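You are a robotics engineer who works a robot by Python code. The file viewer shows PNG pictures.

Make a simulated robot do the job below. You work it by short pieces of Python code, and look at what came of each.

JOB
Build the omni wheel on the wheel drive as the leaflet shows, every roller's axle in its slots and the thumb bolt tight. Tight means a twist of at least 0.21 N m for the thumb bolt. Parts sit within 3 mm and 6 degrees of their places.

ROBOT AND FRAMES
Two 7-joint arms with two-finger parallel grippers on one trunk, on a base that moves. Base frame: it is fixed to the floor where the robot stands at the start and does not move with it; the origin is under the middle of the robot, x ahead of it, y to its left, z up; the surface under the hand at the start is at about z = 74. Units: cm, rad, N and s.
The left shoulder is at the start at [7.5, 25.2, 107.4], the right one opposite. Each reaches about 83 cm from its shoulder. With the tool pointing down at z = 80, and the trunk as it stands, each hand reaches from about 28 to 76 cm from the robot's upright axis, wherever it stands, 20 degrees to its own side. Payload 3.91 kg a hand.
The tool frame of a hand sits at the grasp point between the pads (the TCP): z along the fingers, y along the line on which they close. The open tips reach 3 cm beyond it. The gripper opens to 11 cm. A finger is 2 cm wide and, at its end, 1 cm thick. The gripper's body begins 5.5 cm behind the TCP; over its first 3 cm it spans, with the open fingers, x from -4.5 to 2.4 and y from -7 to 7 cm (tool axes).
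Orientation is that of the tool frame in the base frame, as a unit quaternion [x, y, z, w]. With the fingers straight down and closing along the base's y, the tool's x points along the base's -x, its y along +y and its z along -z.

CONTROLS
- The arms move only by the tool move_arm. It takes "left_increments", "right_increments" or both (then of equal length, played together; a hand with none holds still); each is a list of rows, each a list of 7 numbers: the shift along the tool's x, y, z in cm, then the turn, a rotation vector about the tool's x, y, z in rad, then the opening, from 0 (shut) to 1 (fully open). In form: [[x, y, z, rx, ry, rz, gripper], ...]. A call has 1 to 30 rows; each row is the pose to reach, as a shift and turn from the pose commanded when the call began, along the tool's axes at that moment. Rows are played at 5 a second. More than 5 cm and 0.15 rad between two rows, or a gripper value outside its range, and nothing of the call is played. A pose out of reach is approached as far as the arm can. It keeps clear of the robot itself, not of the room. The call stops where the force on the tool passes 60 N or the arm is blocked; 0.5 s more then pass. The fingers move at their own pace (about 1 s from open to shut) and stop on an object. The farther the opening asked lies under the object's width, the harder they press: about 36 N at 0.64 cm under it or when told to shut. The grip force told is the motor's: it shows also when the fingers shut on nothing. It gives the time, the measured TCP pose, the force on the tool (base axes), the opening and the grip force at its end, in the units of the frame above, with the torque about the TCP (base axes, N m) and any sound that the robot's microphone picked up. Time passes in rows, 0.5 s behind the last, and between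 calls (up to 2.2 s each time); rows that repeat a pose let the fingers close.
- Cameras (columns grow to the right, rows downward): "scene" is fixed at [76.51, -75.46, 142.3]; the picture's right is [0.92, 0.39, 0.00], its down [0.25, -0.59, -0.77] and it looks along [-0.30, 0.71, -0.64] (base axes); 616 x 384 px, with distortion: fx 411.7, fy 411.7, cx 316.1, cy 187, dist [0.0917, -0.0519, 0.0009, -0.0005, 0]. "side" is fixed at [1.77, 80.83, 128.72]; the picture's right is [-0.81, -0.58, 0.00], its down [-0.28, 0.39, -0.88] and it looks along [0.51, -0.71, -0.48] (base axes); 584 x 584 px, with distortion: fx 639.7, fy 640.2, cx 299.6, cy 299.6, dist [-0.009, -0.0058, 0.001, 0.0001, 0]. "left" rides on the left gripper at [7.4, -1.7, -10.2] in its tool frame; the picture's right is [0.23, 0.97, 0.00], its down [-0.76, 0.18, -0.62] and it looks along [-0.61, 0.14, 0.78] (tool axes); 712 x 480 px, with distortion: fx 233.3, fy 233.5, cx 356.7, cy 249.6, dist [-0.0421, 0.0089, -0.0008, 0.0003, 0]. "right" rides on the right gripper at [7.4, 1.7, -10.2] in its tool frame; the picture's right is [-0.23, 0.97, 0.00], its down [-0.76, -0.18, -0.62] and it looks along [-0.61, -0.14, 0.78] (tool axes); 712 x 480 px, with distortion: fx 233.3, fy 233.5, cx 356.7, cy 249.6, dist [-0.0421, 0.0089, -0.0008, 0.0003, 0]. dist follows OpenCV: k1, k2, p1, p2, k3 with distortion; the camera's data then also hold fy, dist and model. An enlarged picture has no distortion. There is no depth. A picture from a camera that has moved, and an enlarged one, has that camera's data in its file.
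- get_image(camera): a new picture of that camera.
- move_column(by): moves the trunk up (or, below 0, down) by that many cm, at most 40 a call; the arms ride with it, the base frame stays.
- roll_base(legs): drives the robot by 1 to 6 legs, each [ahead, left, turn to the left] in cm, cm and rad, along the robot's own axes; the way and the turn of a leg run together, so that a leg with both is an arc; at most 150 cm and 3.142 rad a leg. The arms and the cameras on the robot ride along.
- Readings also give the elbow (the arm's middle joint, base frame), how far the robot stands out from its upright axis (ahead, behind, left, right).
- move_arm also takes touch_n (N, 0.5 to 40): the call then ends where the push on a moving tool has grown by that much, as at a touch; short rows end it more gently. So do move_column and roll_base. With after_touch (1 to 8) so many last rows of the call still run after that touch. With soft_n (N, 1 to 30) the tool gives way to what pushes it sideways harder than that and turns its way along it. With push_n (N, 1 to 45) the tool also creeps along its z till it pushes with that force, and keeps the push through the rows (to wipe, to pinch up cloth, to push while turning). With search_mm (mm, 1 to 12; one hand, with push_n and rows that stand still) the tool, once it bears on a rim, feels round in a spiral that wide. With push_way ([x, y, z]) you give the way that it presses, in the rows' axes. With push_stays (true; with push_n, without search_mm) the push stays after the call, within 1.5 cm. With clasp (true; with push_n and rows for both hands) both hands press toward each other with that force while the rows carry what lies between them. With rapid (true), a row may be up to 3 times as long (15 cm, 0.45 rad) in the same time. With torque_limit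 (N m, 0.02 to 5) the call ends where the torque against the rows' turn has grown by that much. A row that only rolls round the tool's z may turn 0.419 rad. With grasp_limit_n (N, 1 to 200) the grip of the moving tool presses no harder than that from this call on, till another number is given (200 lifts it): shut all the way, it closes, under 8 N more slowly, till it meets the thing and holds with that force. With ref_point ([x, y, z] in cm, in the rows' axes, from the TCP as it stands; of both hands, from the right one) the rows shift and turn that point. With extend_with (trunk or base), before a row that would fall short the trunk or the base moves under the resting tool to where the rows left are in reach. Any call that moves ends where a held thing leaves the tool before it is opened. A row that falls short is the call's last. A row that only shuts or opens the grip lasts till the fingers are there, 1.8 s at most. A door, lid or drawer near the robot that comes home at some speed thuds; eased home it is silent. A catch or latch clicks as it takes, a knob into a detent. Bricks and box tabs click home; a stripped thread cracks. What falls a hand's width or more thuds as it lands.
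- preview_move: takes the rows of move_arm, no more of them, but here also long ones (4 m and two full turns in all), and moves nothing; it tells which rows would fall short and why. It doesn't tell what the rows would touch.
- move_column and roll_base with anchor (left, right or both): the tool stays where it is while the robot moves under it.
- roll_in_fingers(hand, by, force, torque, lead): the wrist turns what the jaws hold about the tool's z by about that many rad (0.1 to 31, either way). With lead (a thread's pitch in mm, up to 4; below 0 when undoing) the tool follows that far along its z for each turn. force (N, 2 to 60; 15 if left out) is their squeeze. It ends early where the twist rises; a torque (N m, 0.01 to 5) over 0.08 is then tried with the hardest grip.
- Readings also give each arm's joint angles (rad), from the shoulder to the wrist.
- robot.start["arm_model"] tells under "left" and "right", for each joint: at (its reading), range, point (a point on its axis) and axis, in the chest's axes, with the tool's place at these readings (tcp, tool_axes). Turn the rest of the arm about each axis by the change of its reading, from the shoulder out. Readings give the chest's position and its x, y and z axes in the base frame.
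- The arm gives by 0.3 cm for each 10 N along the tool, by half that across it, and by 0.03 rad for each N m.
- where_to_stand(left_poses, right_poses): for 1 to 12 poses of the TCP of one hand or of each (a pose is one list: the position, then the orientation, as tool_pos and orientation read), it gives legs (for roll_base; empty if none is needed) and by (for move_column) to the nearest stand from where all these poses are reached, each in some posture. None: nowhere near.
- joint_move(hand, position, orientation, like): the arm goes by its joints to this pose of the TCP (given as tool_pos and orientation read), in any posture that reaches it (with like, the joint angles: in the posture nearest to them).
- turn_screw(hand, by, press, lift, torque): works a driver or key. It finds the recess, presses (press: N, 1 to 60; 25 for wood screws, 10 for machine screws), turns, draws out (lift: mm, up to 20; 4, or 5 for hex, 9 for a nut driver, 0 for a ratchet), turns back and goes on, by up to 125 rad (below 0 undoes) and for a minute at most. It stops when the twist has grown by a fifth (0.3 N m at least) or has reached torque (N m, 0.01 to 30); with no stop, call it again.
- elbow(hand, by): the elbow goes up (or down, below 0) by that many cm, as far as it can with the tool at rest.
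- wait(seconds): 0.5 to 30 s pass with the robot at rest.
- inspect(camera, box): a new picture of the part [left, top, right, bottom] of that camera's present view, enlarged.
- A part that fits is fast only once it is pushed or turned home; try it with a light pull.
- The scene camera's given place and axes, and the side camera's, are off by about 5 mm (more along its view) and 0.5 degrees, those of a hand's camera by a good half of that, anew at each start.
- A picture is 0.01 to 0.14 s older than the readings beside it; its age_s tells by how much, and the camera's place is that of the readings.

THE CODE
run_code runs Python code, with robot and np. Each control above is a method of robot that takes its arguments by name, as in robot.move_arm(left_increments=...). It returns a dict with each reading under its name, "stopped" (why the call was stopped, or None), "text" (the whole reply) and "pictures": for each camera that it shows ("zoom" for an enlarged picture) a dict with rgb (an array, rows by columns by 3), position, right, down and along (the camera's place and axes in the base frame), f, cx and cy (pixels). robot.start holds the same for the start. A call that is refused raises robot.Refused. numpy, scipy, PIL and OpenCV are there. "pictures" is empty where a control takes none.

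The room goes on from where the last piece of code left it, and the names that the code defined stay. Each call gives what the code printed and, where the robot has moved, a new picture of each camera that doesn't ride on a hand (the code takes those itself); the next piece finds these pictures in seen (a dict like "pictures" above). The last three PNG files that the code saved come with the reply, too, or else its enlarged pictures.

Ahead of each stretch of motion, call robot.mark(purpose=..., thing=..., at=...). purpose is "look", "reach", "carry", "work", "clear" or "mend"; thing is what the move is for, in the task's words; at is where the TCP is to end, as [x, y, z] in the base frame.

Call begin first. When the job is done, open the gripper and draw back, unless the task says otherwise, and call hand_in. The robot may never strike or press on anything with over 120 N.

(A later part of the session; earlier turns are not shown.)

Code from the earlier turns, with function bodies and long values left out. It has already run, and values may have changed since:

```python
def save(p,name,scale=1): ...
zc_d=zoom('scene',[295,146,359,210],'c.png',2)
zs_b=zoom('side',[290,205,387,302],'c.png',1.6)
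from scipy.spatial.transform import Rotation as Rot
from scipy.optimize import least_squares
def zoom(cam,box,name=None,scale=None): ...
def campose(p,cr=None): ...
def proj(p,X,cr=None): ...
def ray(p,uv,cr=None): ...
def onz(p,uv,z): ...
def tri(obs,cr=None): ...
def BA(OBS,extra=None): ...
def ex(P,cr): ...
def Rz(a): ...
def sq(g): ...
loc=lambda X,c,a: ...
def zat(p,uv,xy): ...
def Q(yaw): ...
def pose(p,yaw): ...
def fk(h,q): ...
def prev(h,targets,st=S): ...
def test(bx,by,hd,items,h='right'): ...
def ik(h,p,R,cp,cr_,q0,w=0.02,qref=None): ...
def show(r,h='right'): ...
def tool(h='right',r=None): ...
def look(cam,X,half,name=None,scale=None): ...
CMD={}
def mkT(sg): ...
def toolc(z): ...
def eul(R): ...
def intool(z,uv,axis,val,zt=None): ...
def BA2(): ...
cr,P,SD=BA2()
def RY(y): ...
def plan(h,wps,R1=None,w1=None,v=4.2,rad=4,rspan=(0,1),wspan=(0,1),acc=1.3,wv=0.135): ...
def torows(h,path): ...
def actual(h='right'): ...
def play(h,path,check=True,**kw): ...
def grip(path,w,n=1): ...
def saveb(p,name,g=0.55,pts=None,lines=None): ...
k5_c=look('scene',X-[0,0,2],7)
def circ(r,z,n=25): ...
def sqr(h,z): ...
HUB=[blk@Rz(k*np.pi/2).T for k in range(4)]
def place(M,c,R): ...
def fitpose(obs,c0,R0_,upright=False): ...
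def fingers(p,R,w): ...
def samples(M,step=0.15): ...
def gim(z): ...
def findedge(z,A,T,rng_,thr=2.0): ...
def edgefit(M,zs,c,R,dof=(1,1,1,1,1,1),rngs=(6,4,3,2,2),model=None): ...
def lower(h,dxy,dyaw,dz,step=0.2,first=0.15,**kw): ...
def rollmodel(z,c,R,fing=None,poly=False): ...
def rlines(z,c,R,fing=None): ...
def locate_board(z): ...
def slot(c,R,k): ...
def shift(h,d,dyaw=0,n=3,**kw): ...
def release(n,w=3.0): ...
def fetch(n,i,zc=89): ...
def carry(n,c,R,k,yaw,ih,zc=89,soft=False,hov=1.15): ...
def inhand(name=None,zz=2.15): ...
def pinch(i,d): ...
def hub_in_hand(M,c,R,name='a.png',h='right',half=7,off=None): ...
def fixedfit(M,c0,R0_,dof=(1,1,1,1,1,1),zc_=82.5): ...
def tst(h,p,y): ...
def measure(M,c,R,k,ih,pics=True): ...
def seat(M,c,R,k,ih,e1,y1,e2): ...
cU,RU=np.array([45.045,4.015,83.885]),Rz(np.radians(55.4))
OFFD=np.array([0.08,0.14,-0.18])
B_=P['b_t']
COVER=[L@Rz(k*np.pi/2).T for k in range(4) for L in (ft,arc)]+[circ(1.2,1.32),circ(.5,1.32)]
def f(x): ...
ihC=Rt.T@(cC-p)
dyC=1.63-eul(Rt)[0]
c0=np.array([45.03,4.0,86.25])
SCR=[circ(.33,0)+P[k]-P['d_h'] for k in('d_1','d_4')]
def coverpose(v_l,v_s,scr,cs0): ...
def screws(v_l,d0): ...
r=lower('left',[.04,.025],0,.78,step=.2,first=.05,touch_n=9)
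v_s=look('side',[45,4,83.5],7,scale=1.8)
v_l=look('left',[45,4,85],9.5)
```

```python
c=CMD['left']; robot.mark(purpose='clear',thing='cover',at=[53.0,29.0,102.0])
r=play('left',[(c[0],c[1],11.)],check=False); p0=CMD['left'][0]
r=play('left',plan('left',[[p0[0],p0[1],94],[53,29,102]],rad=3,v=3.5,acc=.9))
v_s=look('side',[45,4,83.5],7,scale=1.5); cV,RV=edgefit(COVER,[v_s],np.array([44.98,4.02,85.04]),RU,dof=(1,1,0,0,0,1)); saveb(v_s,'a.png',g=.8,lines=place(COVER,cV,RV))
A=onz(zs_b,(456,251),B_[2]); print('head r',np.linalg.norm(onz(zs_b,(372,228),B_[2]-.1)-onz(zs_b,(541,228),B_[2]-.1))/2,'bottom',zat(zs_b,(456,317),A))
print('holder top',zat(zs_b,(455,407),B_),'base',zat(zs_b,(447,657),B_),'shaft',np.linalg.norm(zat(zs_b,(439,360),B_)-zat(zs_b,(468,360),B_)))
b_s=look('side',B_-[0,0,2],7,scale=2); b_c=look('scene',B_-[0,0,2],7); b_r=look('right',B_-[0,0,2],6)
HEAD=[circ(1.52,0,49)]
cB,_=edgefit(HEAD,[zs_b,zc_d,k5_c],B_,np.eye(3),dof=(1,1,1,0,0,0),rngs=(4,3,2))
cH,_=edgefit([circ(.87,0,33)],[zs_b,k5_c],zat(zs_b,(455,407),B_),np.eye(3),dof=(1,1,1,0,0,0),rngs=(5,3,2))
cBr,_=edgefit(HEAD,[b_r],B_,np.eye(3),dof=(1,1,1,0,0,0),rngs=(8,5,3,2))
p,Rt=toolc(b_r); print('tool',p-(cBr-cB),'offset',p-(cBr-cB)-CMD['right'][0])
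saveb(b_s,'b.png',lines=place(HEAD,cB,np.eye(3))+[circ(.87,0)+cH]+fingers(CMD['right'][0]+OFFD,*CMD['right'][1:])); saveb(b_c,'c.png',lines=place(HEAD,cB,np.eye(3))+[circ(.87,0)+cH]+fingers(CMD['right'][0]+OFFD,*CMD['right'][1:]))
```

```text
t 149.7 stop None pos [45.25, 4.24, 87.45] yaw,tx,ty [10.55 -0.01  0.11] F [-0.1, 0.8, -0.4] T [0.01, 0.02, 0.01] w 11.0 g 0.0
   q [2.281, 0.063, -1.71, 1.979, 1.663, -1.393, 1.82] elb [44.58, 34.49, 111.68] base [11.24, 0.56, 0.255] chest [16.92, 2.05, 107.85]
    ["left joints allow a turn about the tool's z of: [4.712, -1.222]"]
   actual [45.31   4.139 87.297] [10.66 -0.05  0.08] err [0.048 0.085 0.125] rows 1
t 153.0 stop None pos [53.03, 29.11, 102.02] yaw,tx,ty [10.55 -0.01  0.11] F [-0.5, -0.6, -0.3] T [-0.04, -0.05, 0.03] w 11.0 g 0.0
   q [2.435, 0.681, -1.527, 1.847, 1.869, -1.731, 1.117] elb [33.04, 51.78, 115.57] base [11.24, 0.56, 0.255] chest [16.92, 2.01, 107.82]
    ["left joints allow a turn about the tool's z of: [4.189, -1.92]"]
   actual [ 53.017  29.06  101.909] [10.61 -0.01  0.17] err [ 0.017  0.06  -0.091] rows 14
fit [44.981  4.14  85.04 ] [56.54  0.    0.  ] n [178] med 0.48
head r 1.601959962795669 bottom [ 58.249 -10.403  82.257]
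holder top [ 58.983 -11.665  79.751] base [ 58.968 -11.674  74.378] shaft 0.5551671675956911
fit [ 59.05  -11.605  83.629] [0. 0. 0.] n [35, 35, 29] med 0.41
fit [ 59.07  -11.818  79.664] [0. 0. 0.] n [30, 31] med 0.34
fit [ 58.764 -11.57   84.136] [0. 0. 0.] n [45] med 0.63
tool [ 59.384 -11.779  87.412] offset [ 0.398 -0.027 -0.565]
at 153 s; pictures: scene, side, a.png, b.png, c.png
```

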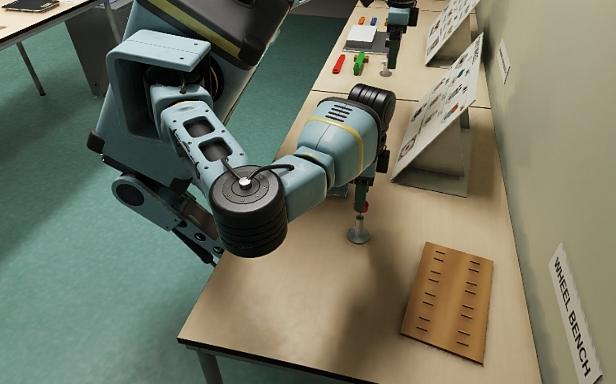

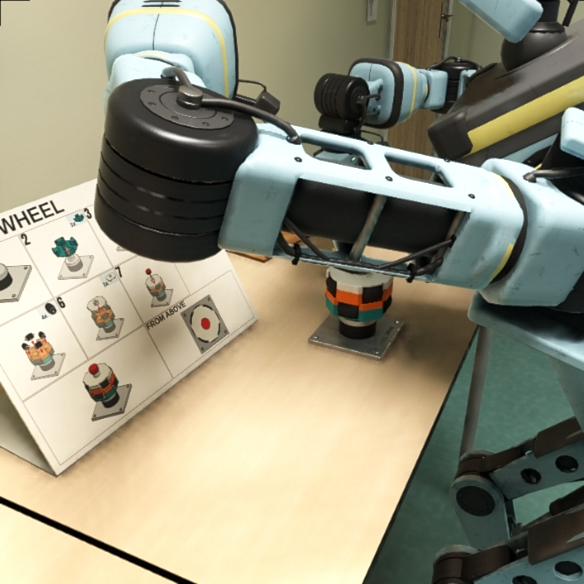

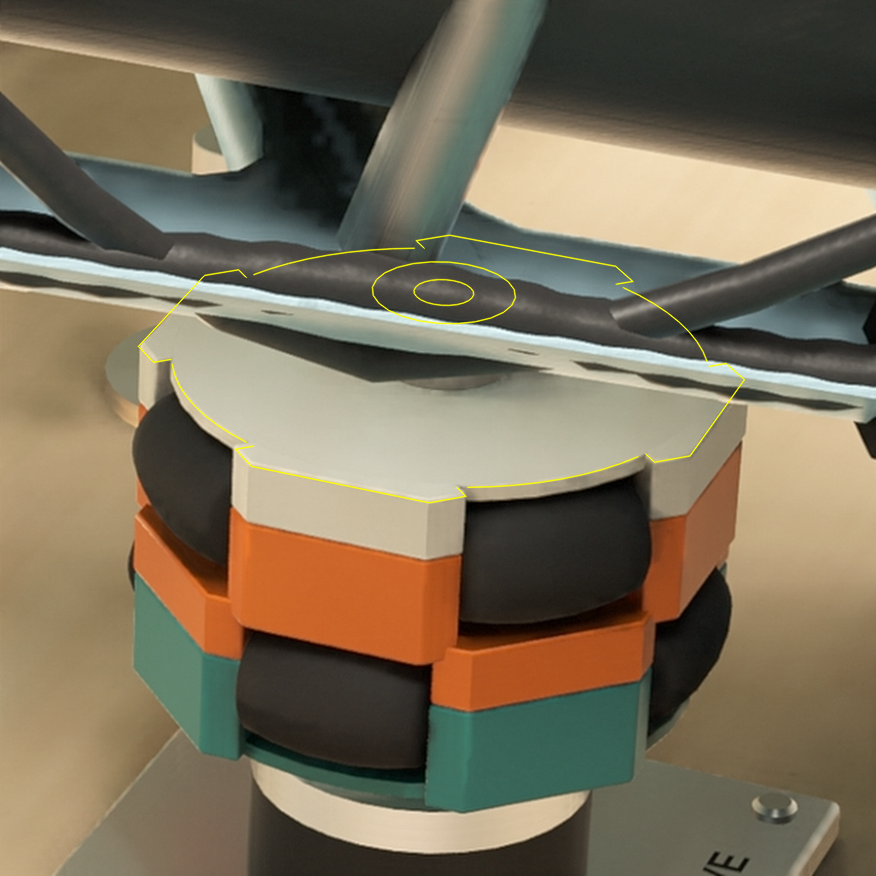

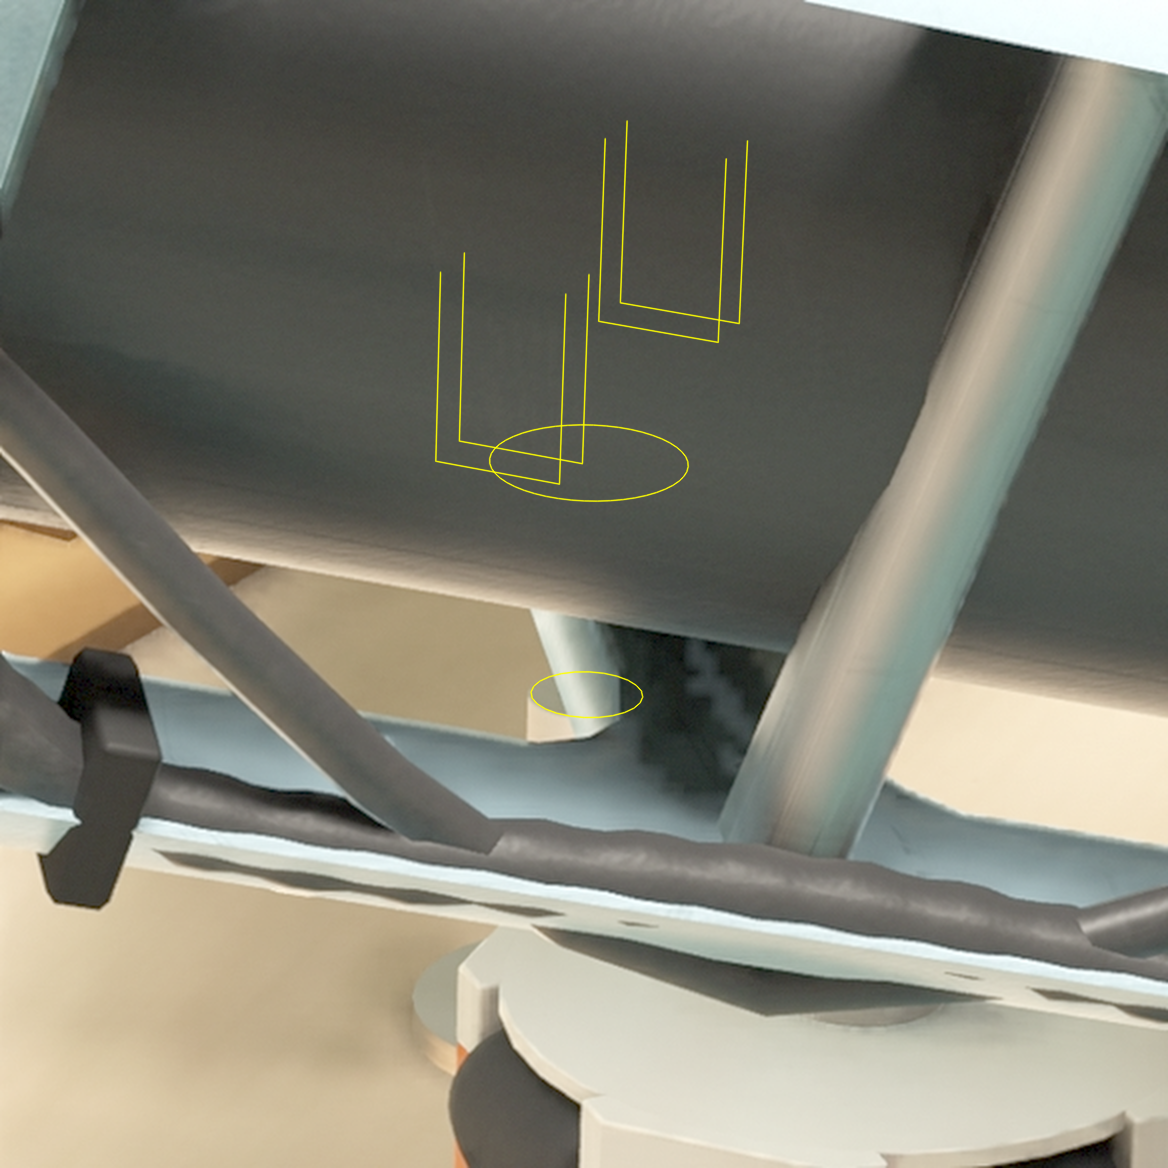

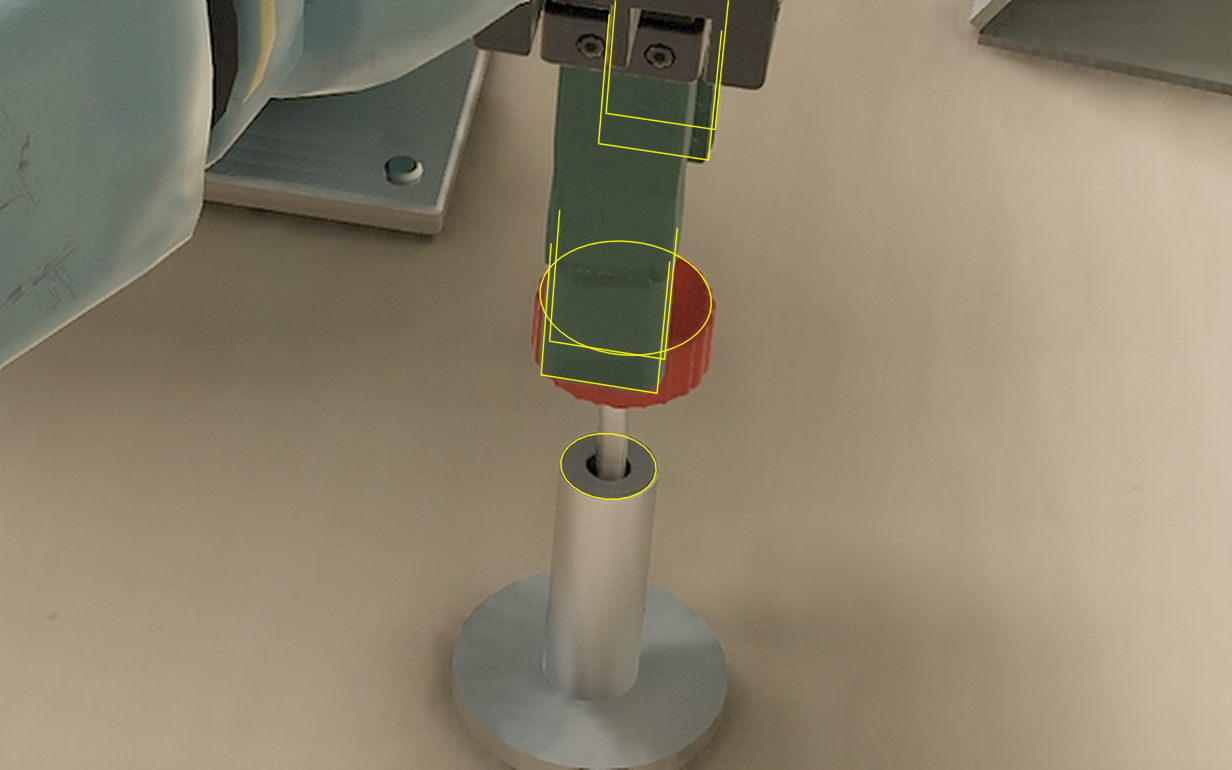

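```python
HEAD=[circ(1.57,-.03,49)]
p,Rt=toolc(b_r); dz=p[2]-(CMD['right'][0][2]-.2)
cBr,_=edgefit(HEAD,[b_r],cB+[0,0,dz],np.eye(3),dof=(1,1,0,0,0,0),rngs=(8,5,3,2)); off=p-(cBr-cB)-CMD['right'][0]; print(off)
off=(off+[.1,.1,-.2])/2
t=np.array([cB[0],cB[1],84.9])-off; p0=CMD['right'][0]
robot.mark(purpose='reach',thing='thumb bolt',at=[59.05,-11.6,84.9])
r=play('right',plan('right',[[t[0],t[1],p0[2]-1.0],t],v=1.2,acc=.6,rad=.5))
b_r=look('right',B_-[0,0,2],6); p,Rt=toolc(b_r); dz=p[2]-(CMD['right'][0][2]-.2)
cBr,_=edgefit(HEAD,[b_r],cB+[0,0,dz],np.eye(3),dof=(1,1,0,0,0,0),rngs=(10,6,3,2)); print('head in tool',Rt.T@(cBr-p)); saveb(b_r,'a.png',lines=place(HEAD,cBr,np.eye(3)))
if np.abs((cBr-p)[:2]).max()<.13:
    c=CMD['right']; r=play('right',[(c[0],c[1],0.)],check=False,grasp_limit_n=25)
b_c=look('scene',B_-[0,0,2],7); saveb(b_c,'b.png',lines=place(HEAD,cB,np.eye(3))+[circ(.87,0)+cH])
```

```text
fit [ 58.963 -11.574  83.771] [0. 0. 0.] n [44] med 0.7
[ 0.199 -0.023 -0.2  ]
t 154.3 stop None pos [58.97, -11.4, 85.05] yaw,tx,ty [10.1  -0.01  0.11] F [-0.6, 0.2, -0.2] T [0.01, -0.01, -0.03] w 5.14 g 0.0
   q [1.946, 0.974, -1.447, 2.157, -1.669, 1.604, -1.883] elb [51.96, -41.38, 103.32] base [11.24, 0.56, 0.255] chest [16.92, 2.01, 107.82]
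    ["right joints allow a turn about the tool's z of: [4.887, -1.047]"]
   actual [ 58.997 -11.539  85.018] [10.1   0.03  0.17] err [ 0.097  0.104 -0.082] rows 5
fit [ 58.987 -11.667  83.747] [0. 0. 0.] n [41] med 0.51
head in tool [ 0.029 -0.126  1.271]
t 155.8 stop None pos [58.94, -11.43, 84.88] yaw,tx,ty [ 9.52 -0.11 -0.01] F [-0.2, 0.7, -0.6] T [0.01, 0.05, 0.02] w 3.09 g 21.1
   q [1.944, 0.977, -1.445, 2.161, -1.669, 1.604, -1.873] elb [51.79, -41.43, 103.36] base [11.24, 0.56, 0.255] chest [16.92, 2.01, 107.82]
    ["right joints allow a turn about the tool's z of: [4.887, -1.047]"]
   actual [ 58.873 -11.544  85.147] [ 9.79 -0.04  0.18] err [-0.028  0.1    0.047] rows 1
at 156 s; pictures: scene, side, a.png, b.png
```

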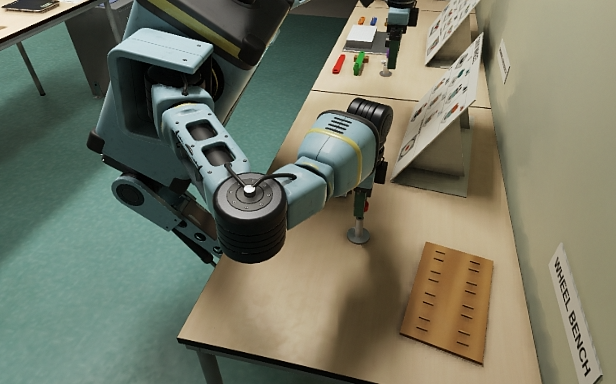

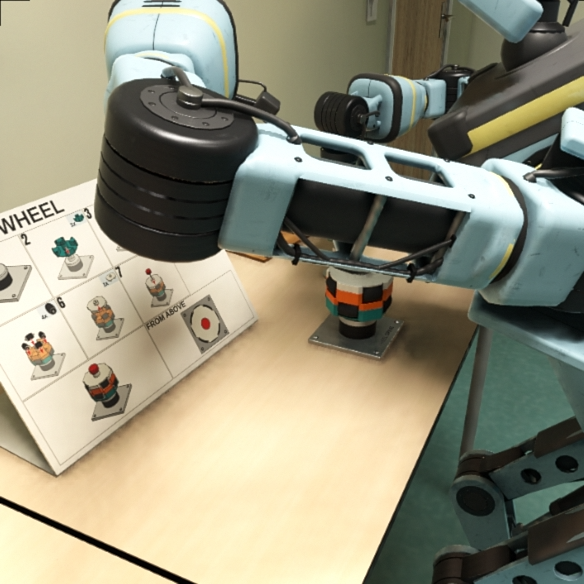

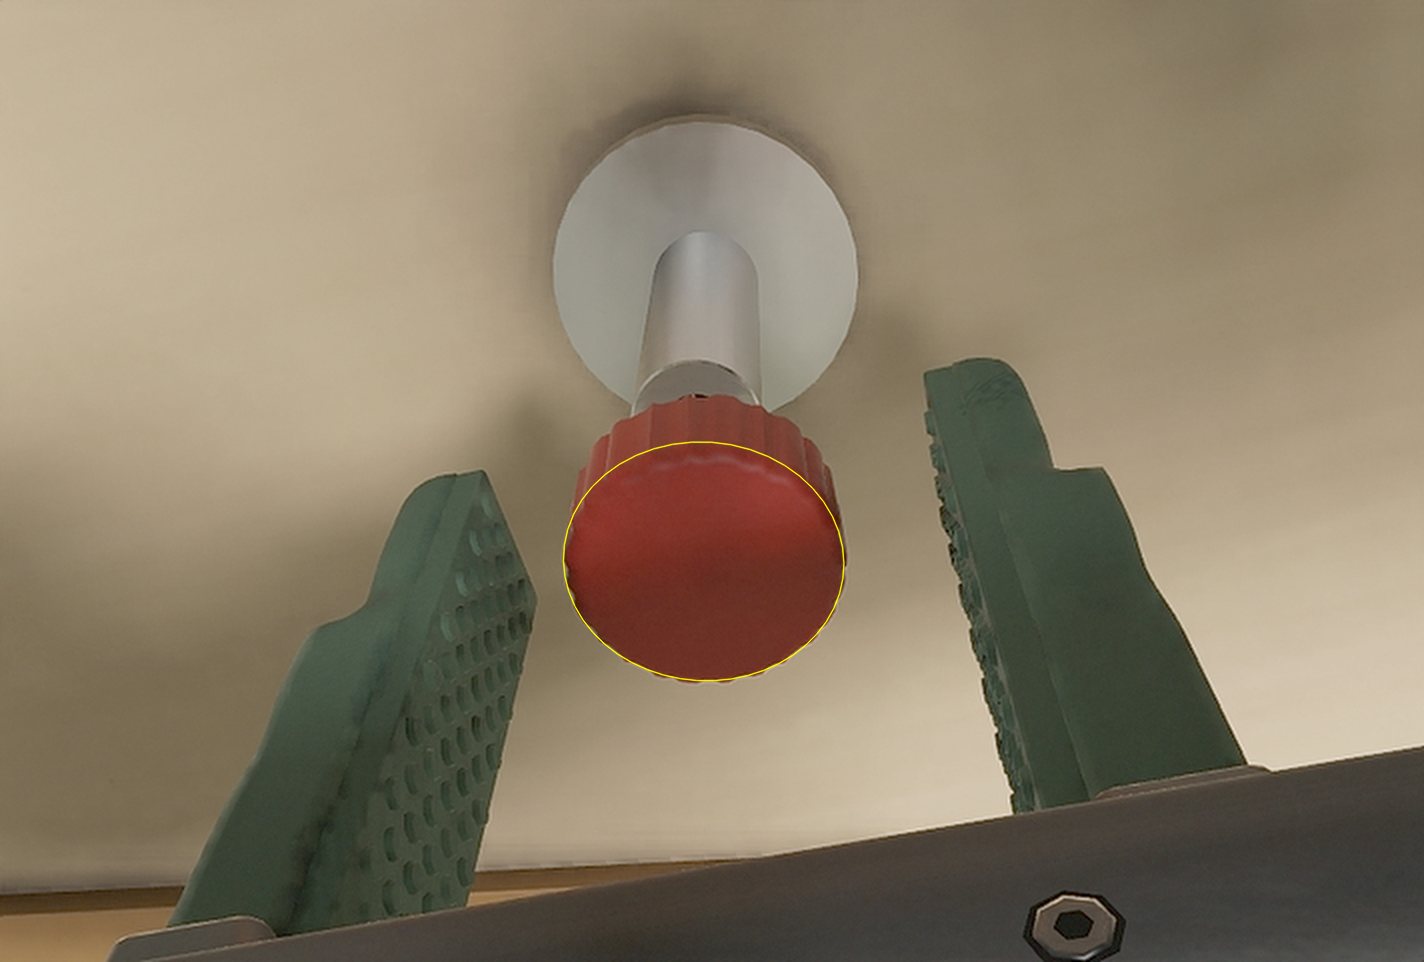

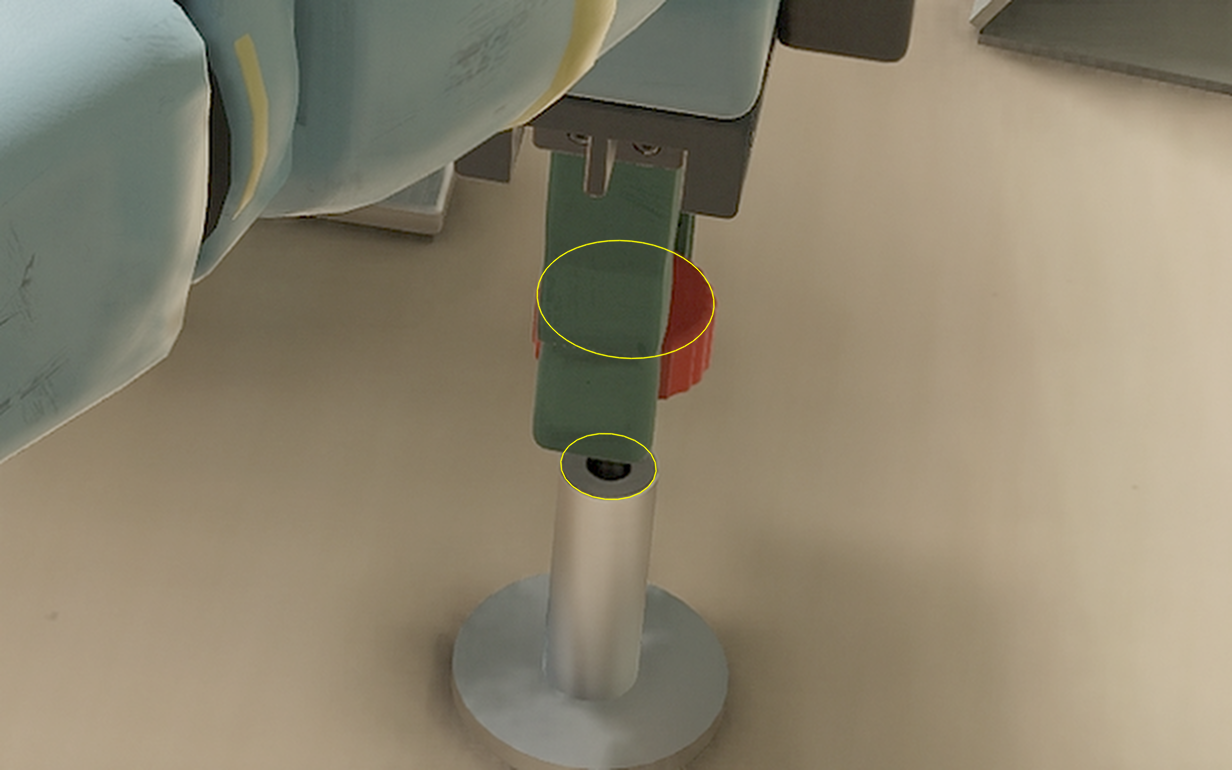

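```python
robot.mark(purpose='carry',thing='thumb bolt',at=[45.0,4.03,90.0])
p0=CMD['right'][0]
r=play('right',plan('right',[p0+[0,-.08,1.0],p0+[0,-.1,11.5]],v=1.8,acc=.4,rad=.5)); assert r['stopped'] is None
pc=CMD['right'][0]
b_c=look('scene',pc-[0,0,6],8); b_r=look('right',pc-[0,0,6],5); saveb(b_c,'a.png',lines=fingers(pc+OFFD,CMD['right'][1],3.09)); 
p,Rt=toolc(b_r); saveb(b_r,'b.png',lines=[np.array([p+Rt@[0,0,z_] for z_ in(1.3,11)])])
```

```text
t 158.3 stop None pos [59.06, -11.75, 96.42] yaw,tx,ty [ 9.52 -0.11 -0.01] F [0.1, -0.5, -0.4] T [0.0, 0.01, 0.0] w 3.09 g 20.8
   q [2.154, 0.955, -1.318, 2.124, -1.408, 1.796, -1.859] elb [52.62, -41.03, 108.2] base [11.24, 0.56, 0.255] chest [16.92, 2.01, 107.82]
    ["right joints allow a turn about the tool's z of: [4.887, -1.047]"]
   actual [ 59.015 -11.799  96.347] [ 9.71 -0.12  0.11] err [ 0.114 -0.055 -0.253] rows 11
at 158 s; pictures: scene, side, a.png, b.png
```

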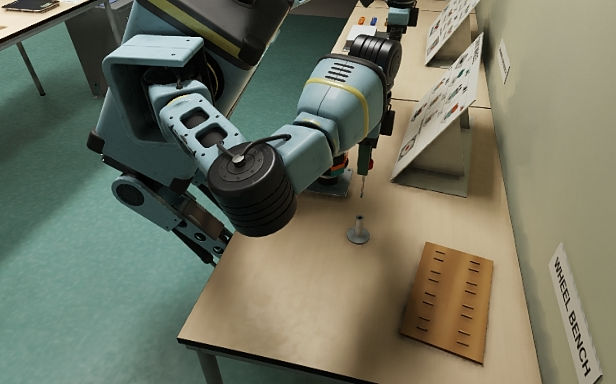

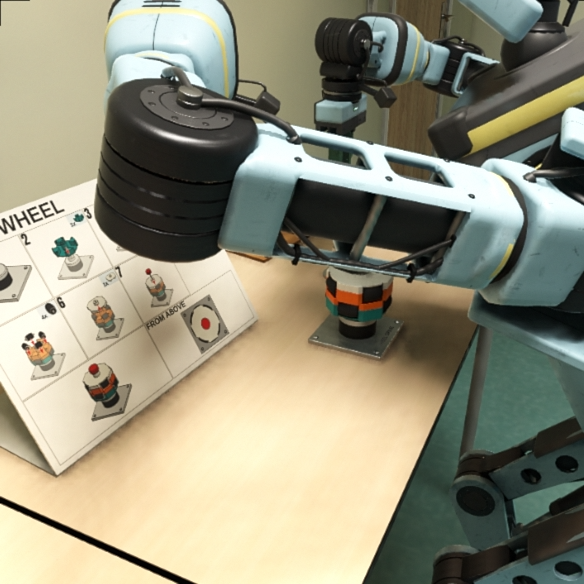

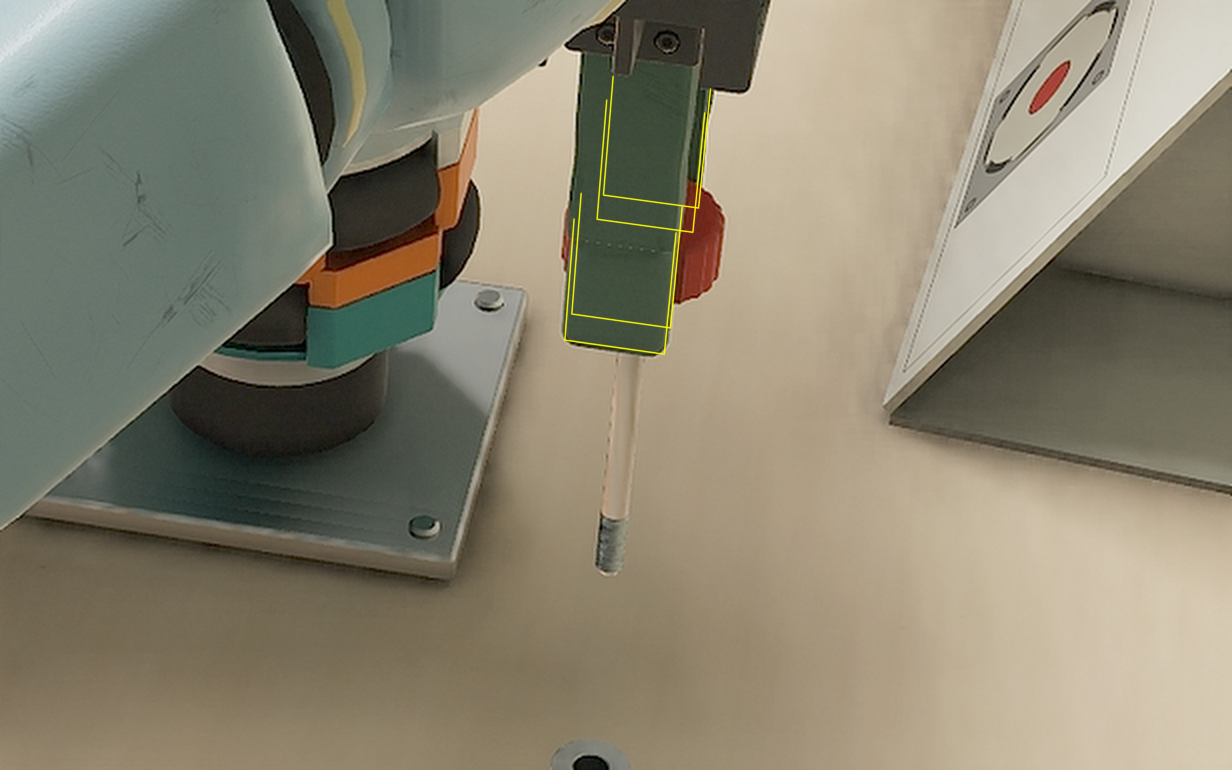

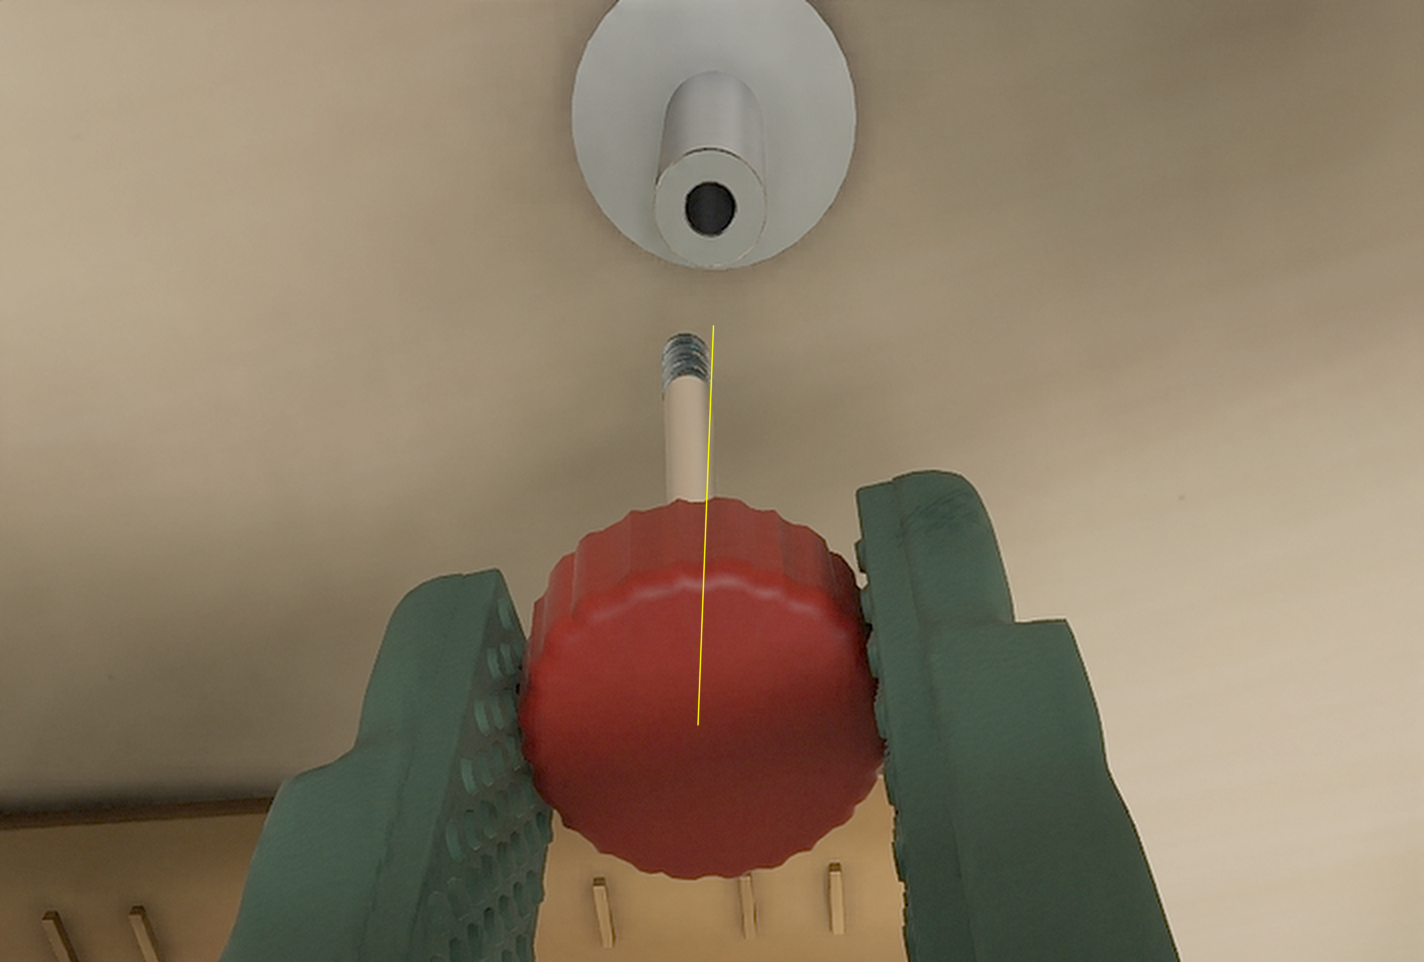

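```python
p,Rt=toolc(b_r); pos0=np.array(b_r['position']).copy()
def f(d):
    return np.r_[(proj(b_r,cH-d)-(710,208))/4,(proj(b_c,p+d+Rt@[0,-2.5,3])-(613,349))/2,(proj(b_c,p+d+Rt@[-.55,-(3.09/2+1.68),-4.92])-(666,42))/2,d/.1]
s=least_squares(f,np.zeros(3)); print(s.x,s.fun)
b_r['position']=pos0+s.x; p,Rt=toolc(b_r); print('offset',p-CMD['right'][0])
tip,e=tri([(b_c,(609,568)),(b_r,(685,352))]); tipT=Rt.T@(tip-p); print('tip',tip,e,tipT)
HEAD=[circ(1.58,-.05,49)]
hc,_=edgefit(HEAD,[b_r],p+Rt@[0,0,1.3],np.eye(3),dof=(1,1,0,0,0,0),rngs=(8,5,3,2)); headT=Rt.T@(hc-p); print(headT)
def plane(z,a,b):
    C,d1=ray(z,a); _,d2=ray(z,b); n=np.cross(d1,d2); return n/np.linalg.norm(n)
n1=plane(b_c,(629,360),(609.5,566)); n2=plane(b_r,(685,352),tuple(proj(b_r,hc))); ax=np.cross(n1,n2); ax/=np.linalg.norm(ax)*-np.sign(ax[2]); print('axis by planes',Rt.T@ax,'by ends',(tipT-headT)/np.linalg.norm(tipT-headT))
saveb(b_r,'a.png',lines=place(HEAD,hc,np.eye(3))+[np.array([hc,tip]),circ(.27,0)+tip]); saveb(b_c,'b.png',lines=place(HEAD,hc,np.eye(3))+[np.array([hc,tip]),circ(.27,0)+tip])
zt=look('right',tip,1.2,'c.png',1.2)
```

```text
[-0.026  0.118  0.01 ] [ 0.614 -0.07  -0.092  0.7    0.128 -0.543 -0.26   1.183  0.098]
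offset [ 0.088  0.063 -0.244]
tip [ 59.138 -12.069  85.838] [0.017, 0.017] [-0.105 -0.39  10.519]
fit [ 59.07  -11.65   95.056] [0. 0. 0.] n [39] med 0.6
[-0.088  0.018  1.3  ]
axis by planes [-0.003 -0.045  0.999] by ends [-0.002 -0.044  0.999]
at 158 s; pictures: a.png, b.png, c.png
```

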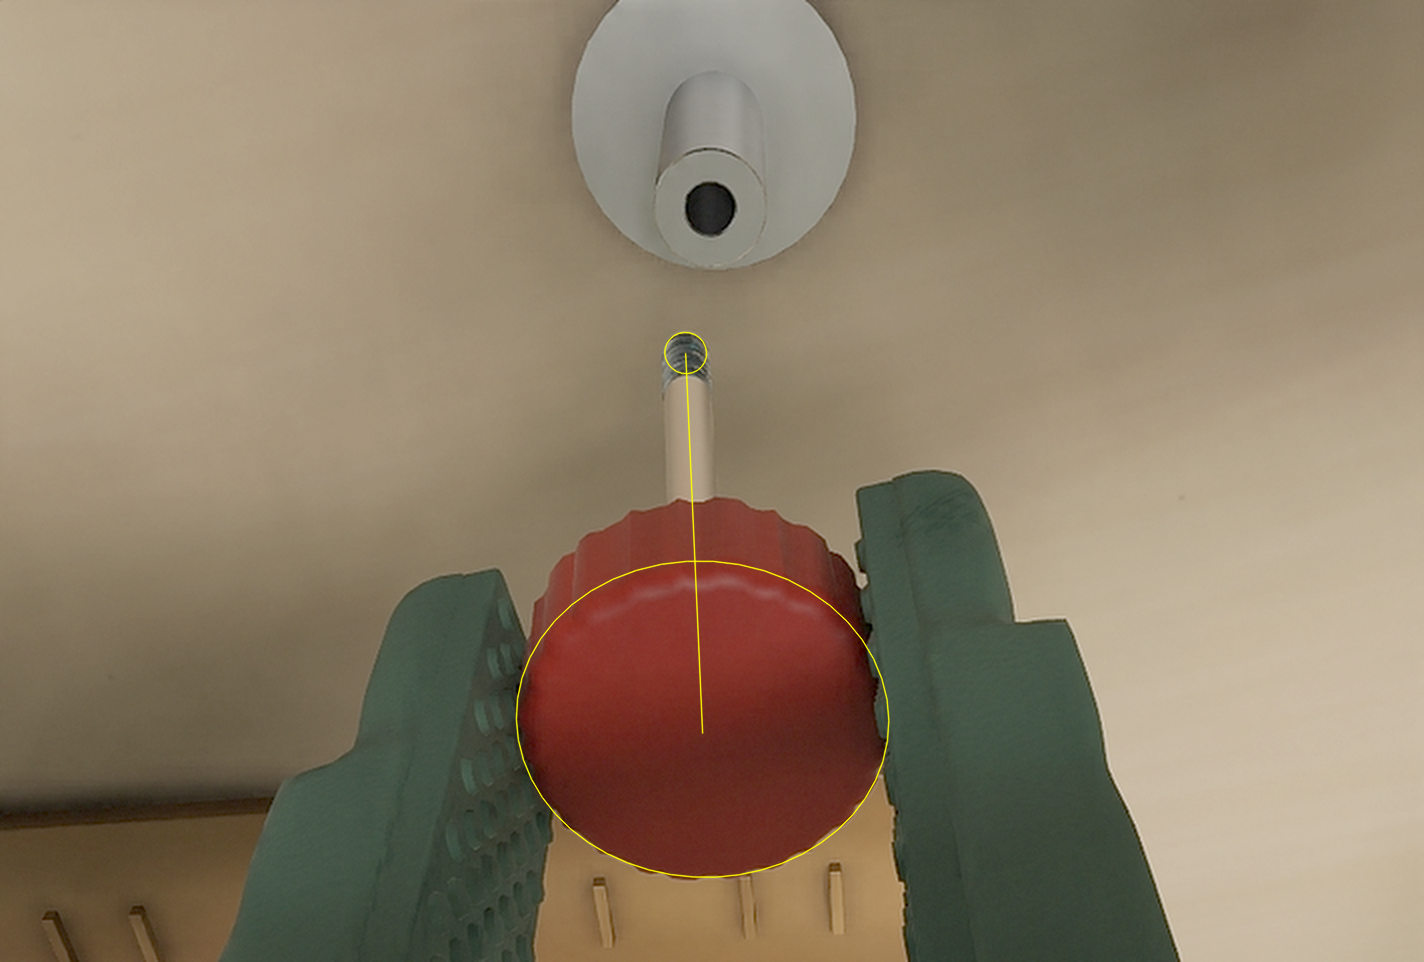

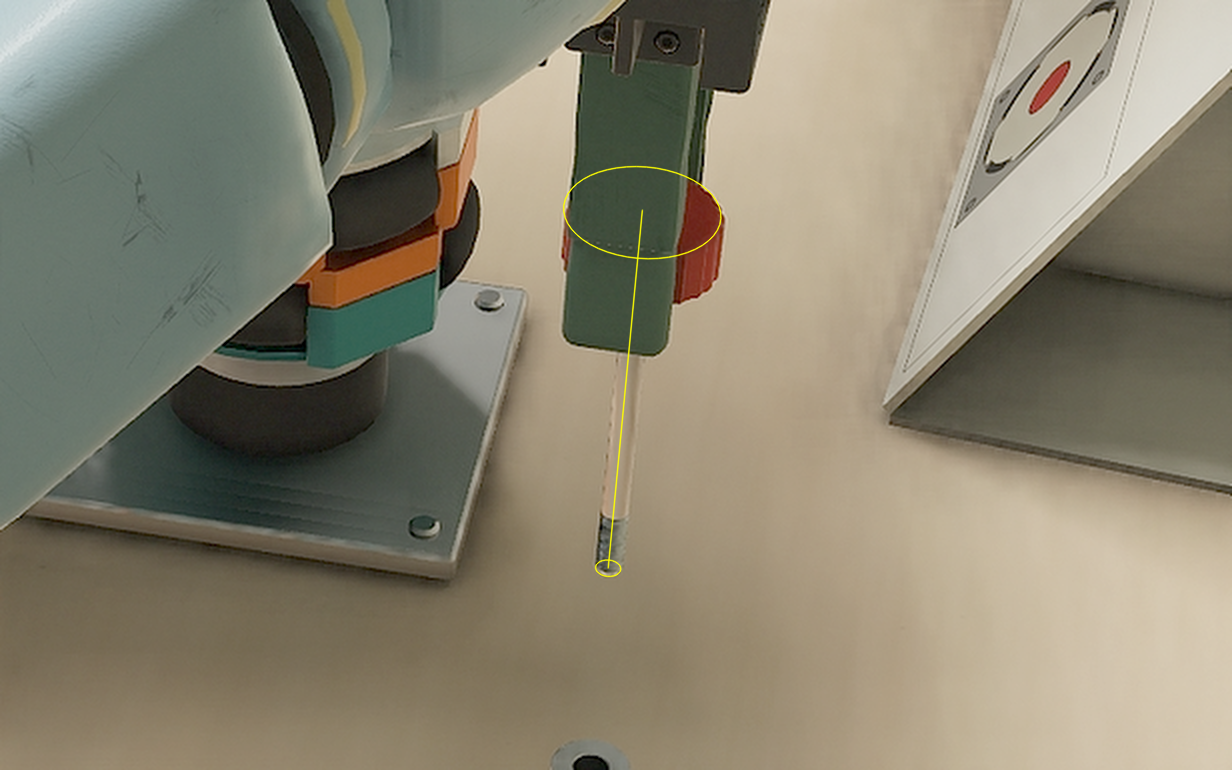

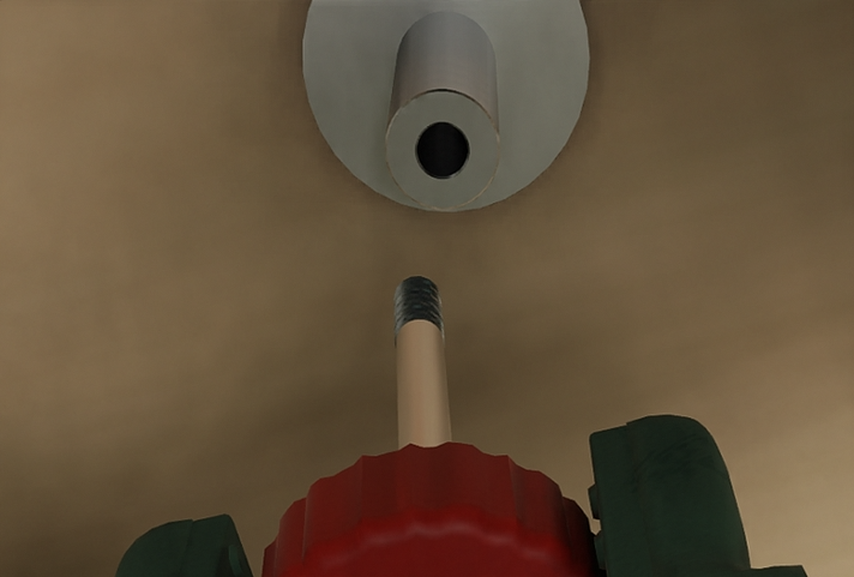

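```python
axT=(tipT-headT)/np.linalg.norm(tipT-headT); v_=np.cross(axT,[0,0,1]); Rfix=Rot.from_rotvec(v_).as_matrix()
R1=RY(10)@Rfix; print(R1@axT)
tgt=np.array([44.99,4.04,87.0])-R1@tipT-OFFD; p0=CMD['right'][0]
r=play('right',plan('right',[p0+[-2,2.2,2.6],tgt+[0,0,1.5],tgt],R1,v=2.6,acc=.7,rad=[2,1.0],rspan=(0,.8))); assert r['stopped'] is None
def boltcheck(name='a.png'):
    z=look('right',[45,4.03,86],7); p,Rt=toolc(z)
    c,R=edgefit(COVER,[z],cV+(p-CMD['right'][0]-OFFD),RV,dof=(1,1,1,0,0,1),rngs=(10,7,5,3,2))
    hole=c+[0,0,1.32]; tip=p+Rt@tipT; head=p+Rt@headT
    print('tip-hole',tip-hole,'head-hole',head-hole,'tool offset',p-(c-cV)-CMD['right'][0])
    saveb(z,name,g=.8,lines=place(COVER,c,R)+[circ(.27,0)+tip]+place(HEAD,head,np.eye(3)))
    return tip-hole,head-hole,c,R
cV=np.array([44.99,4.04,85.04]); RV=Rz(np.radians(55.8))
e,eh,c,R=boltcheck()
z=look('right',[45,4.03,87],2.2,scale=1.4); p,Rt=toolc(z); saveb(z,'b.png',g=.8,lines=[circ(.27,0)+p+Rt@tipT,circ(.5,1.32)+c])
z=look('scene',[45,4.03,86],7,scale=1.5); saveb(z,'c.png',g=.8)
```

```text
[ 0. -0. -1.]
t 161.2 stop None pos [44.94, 3.96, 97.58] yaw,tx,ty [9.99 2.73 0.35] F [-0.3, 0.4, -0.9] T [-0.02, -0.01, -0.01] w 3.09 g 21.6
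   q [2.248, 0.422, -1.346, 2.241, -1.33, 1.67, -1.206] elb [58.1, -24.63, 111.48] base [11.24, 0.56, 0.255] chest [17.03, 2.04, 107.92]
    ["right joints allow a turn about the tool's z of: [4.363, -1.745]"]
   actual [44.806  3.84  97.55 ] [9.88 2.66 0.39] err [-0.033  0.029 -0.155] rows 13
fit [44.939  3.984 85.198] [55.61  0.    0.  ] n [195] med 0.31
tip-hole [-0.034 -0.021  0.507] head-hole [-0.059 -0.05   9.735] tool offset [ 0.017  0.086 -0.314]
at 161 s; pictures: scene, side, a.png, b.png, c.png
```

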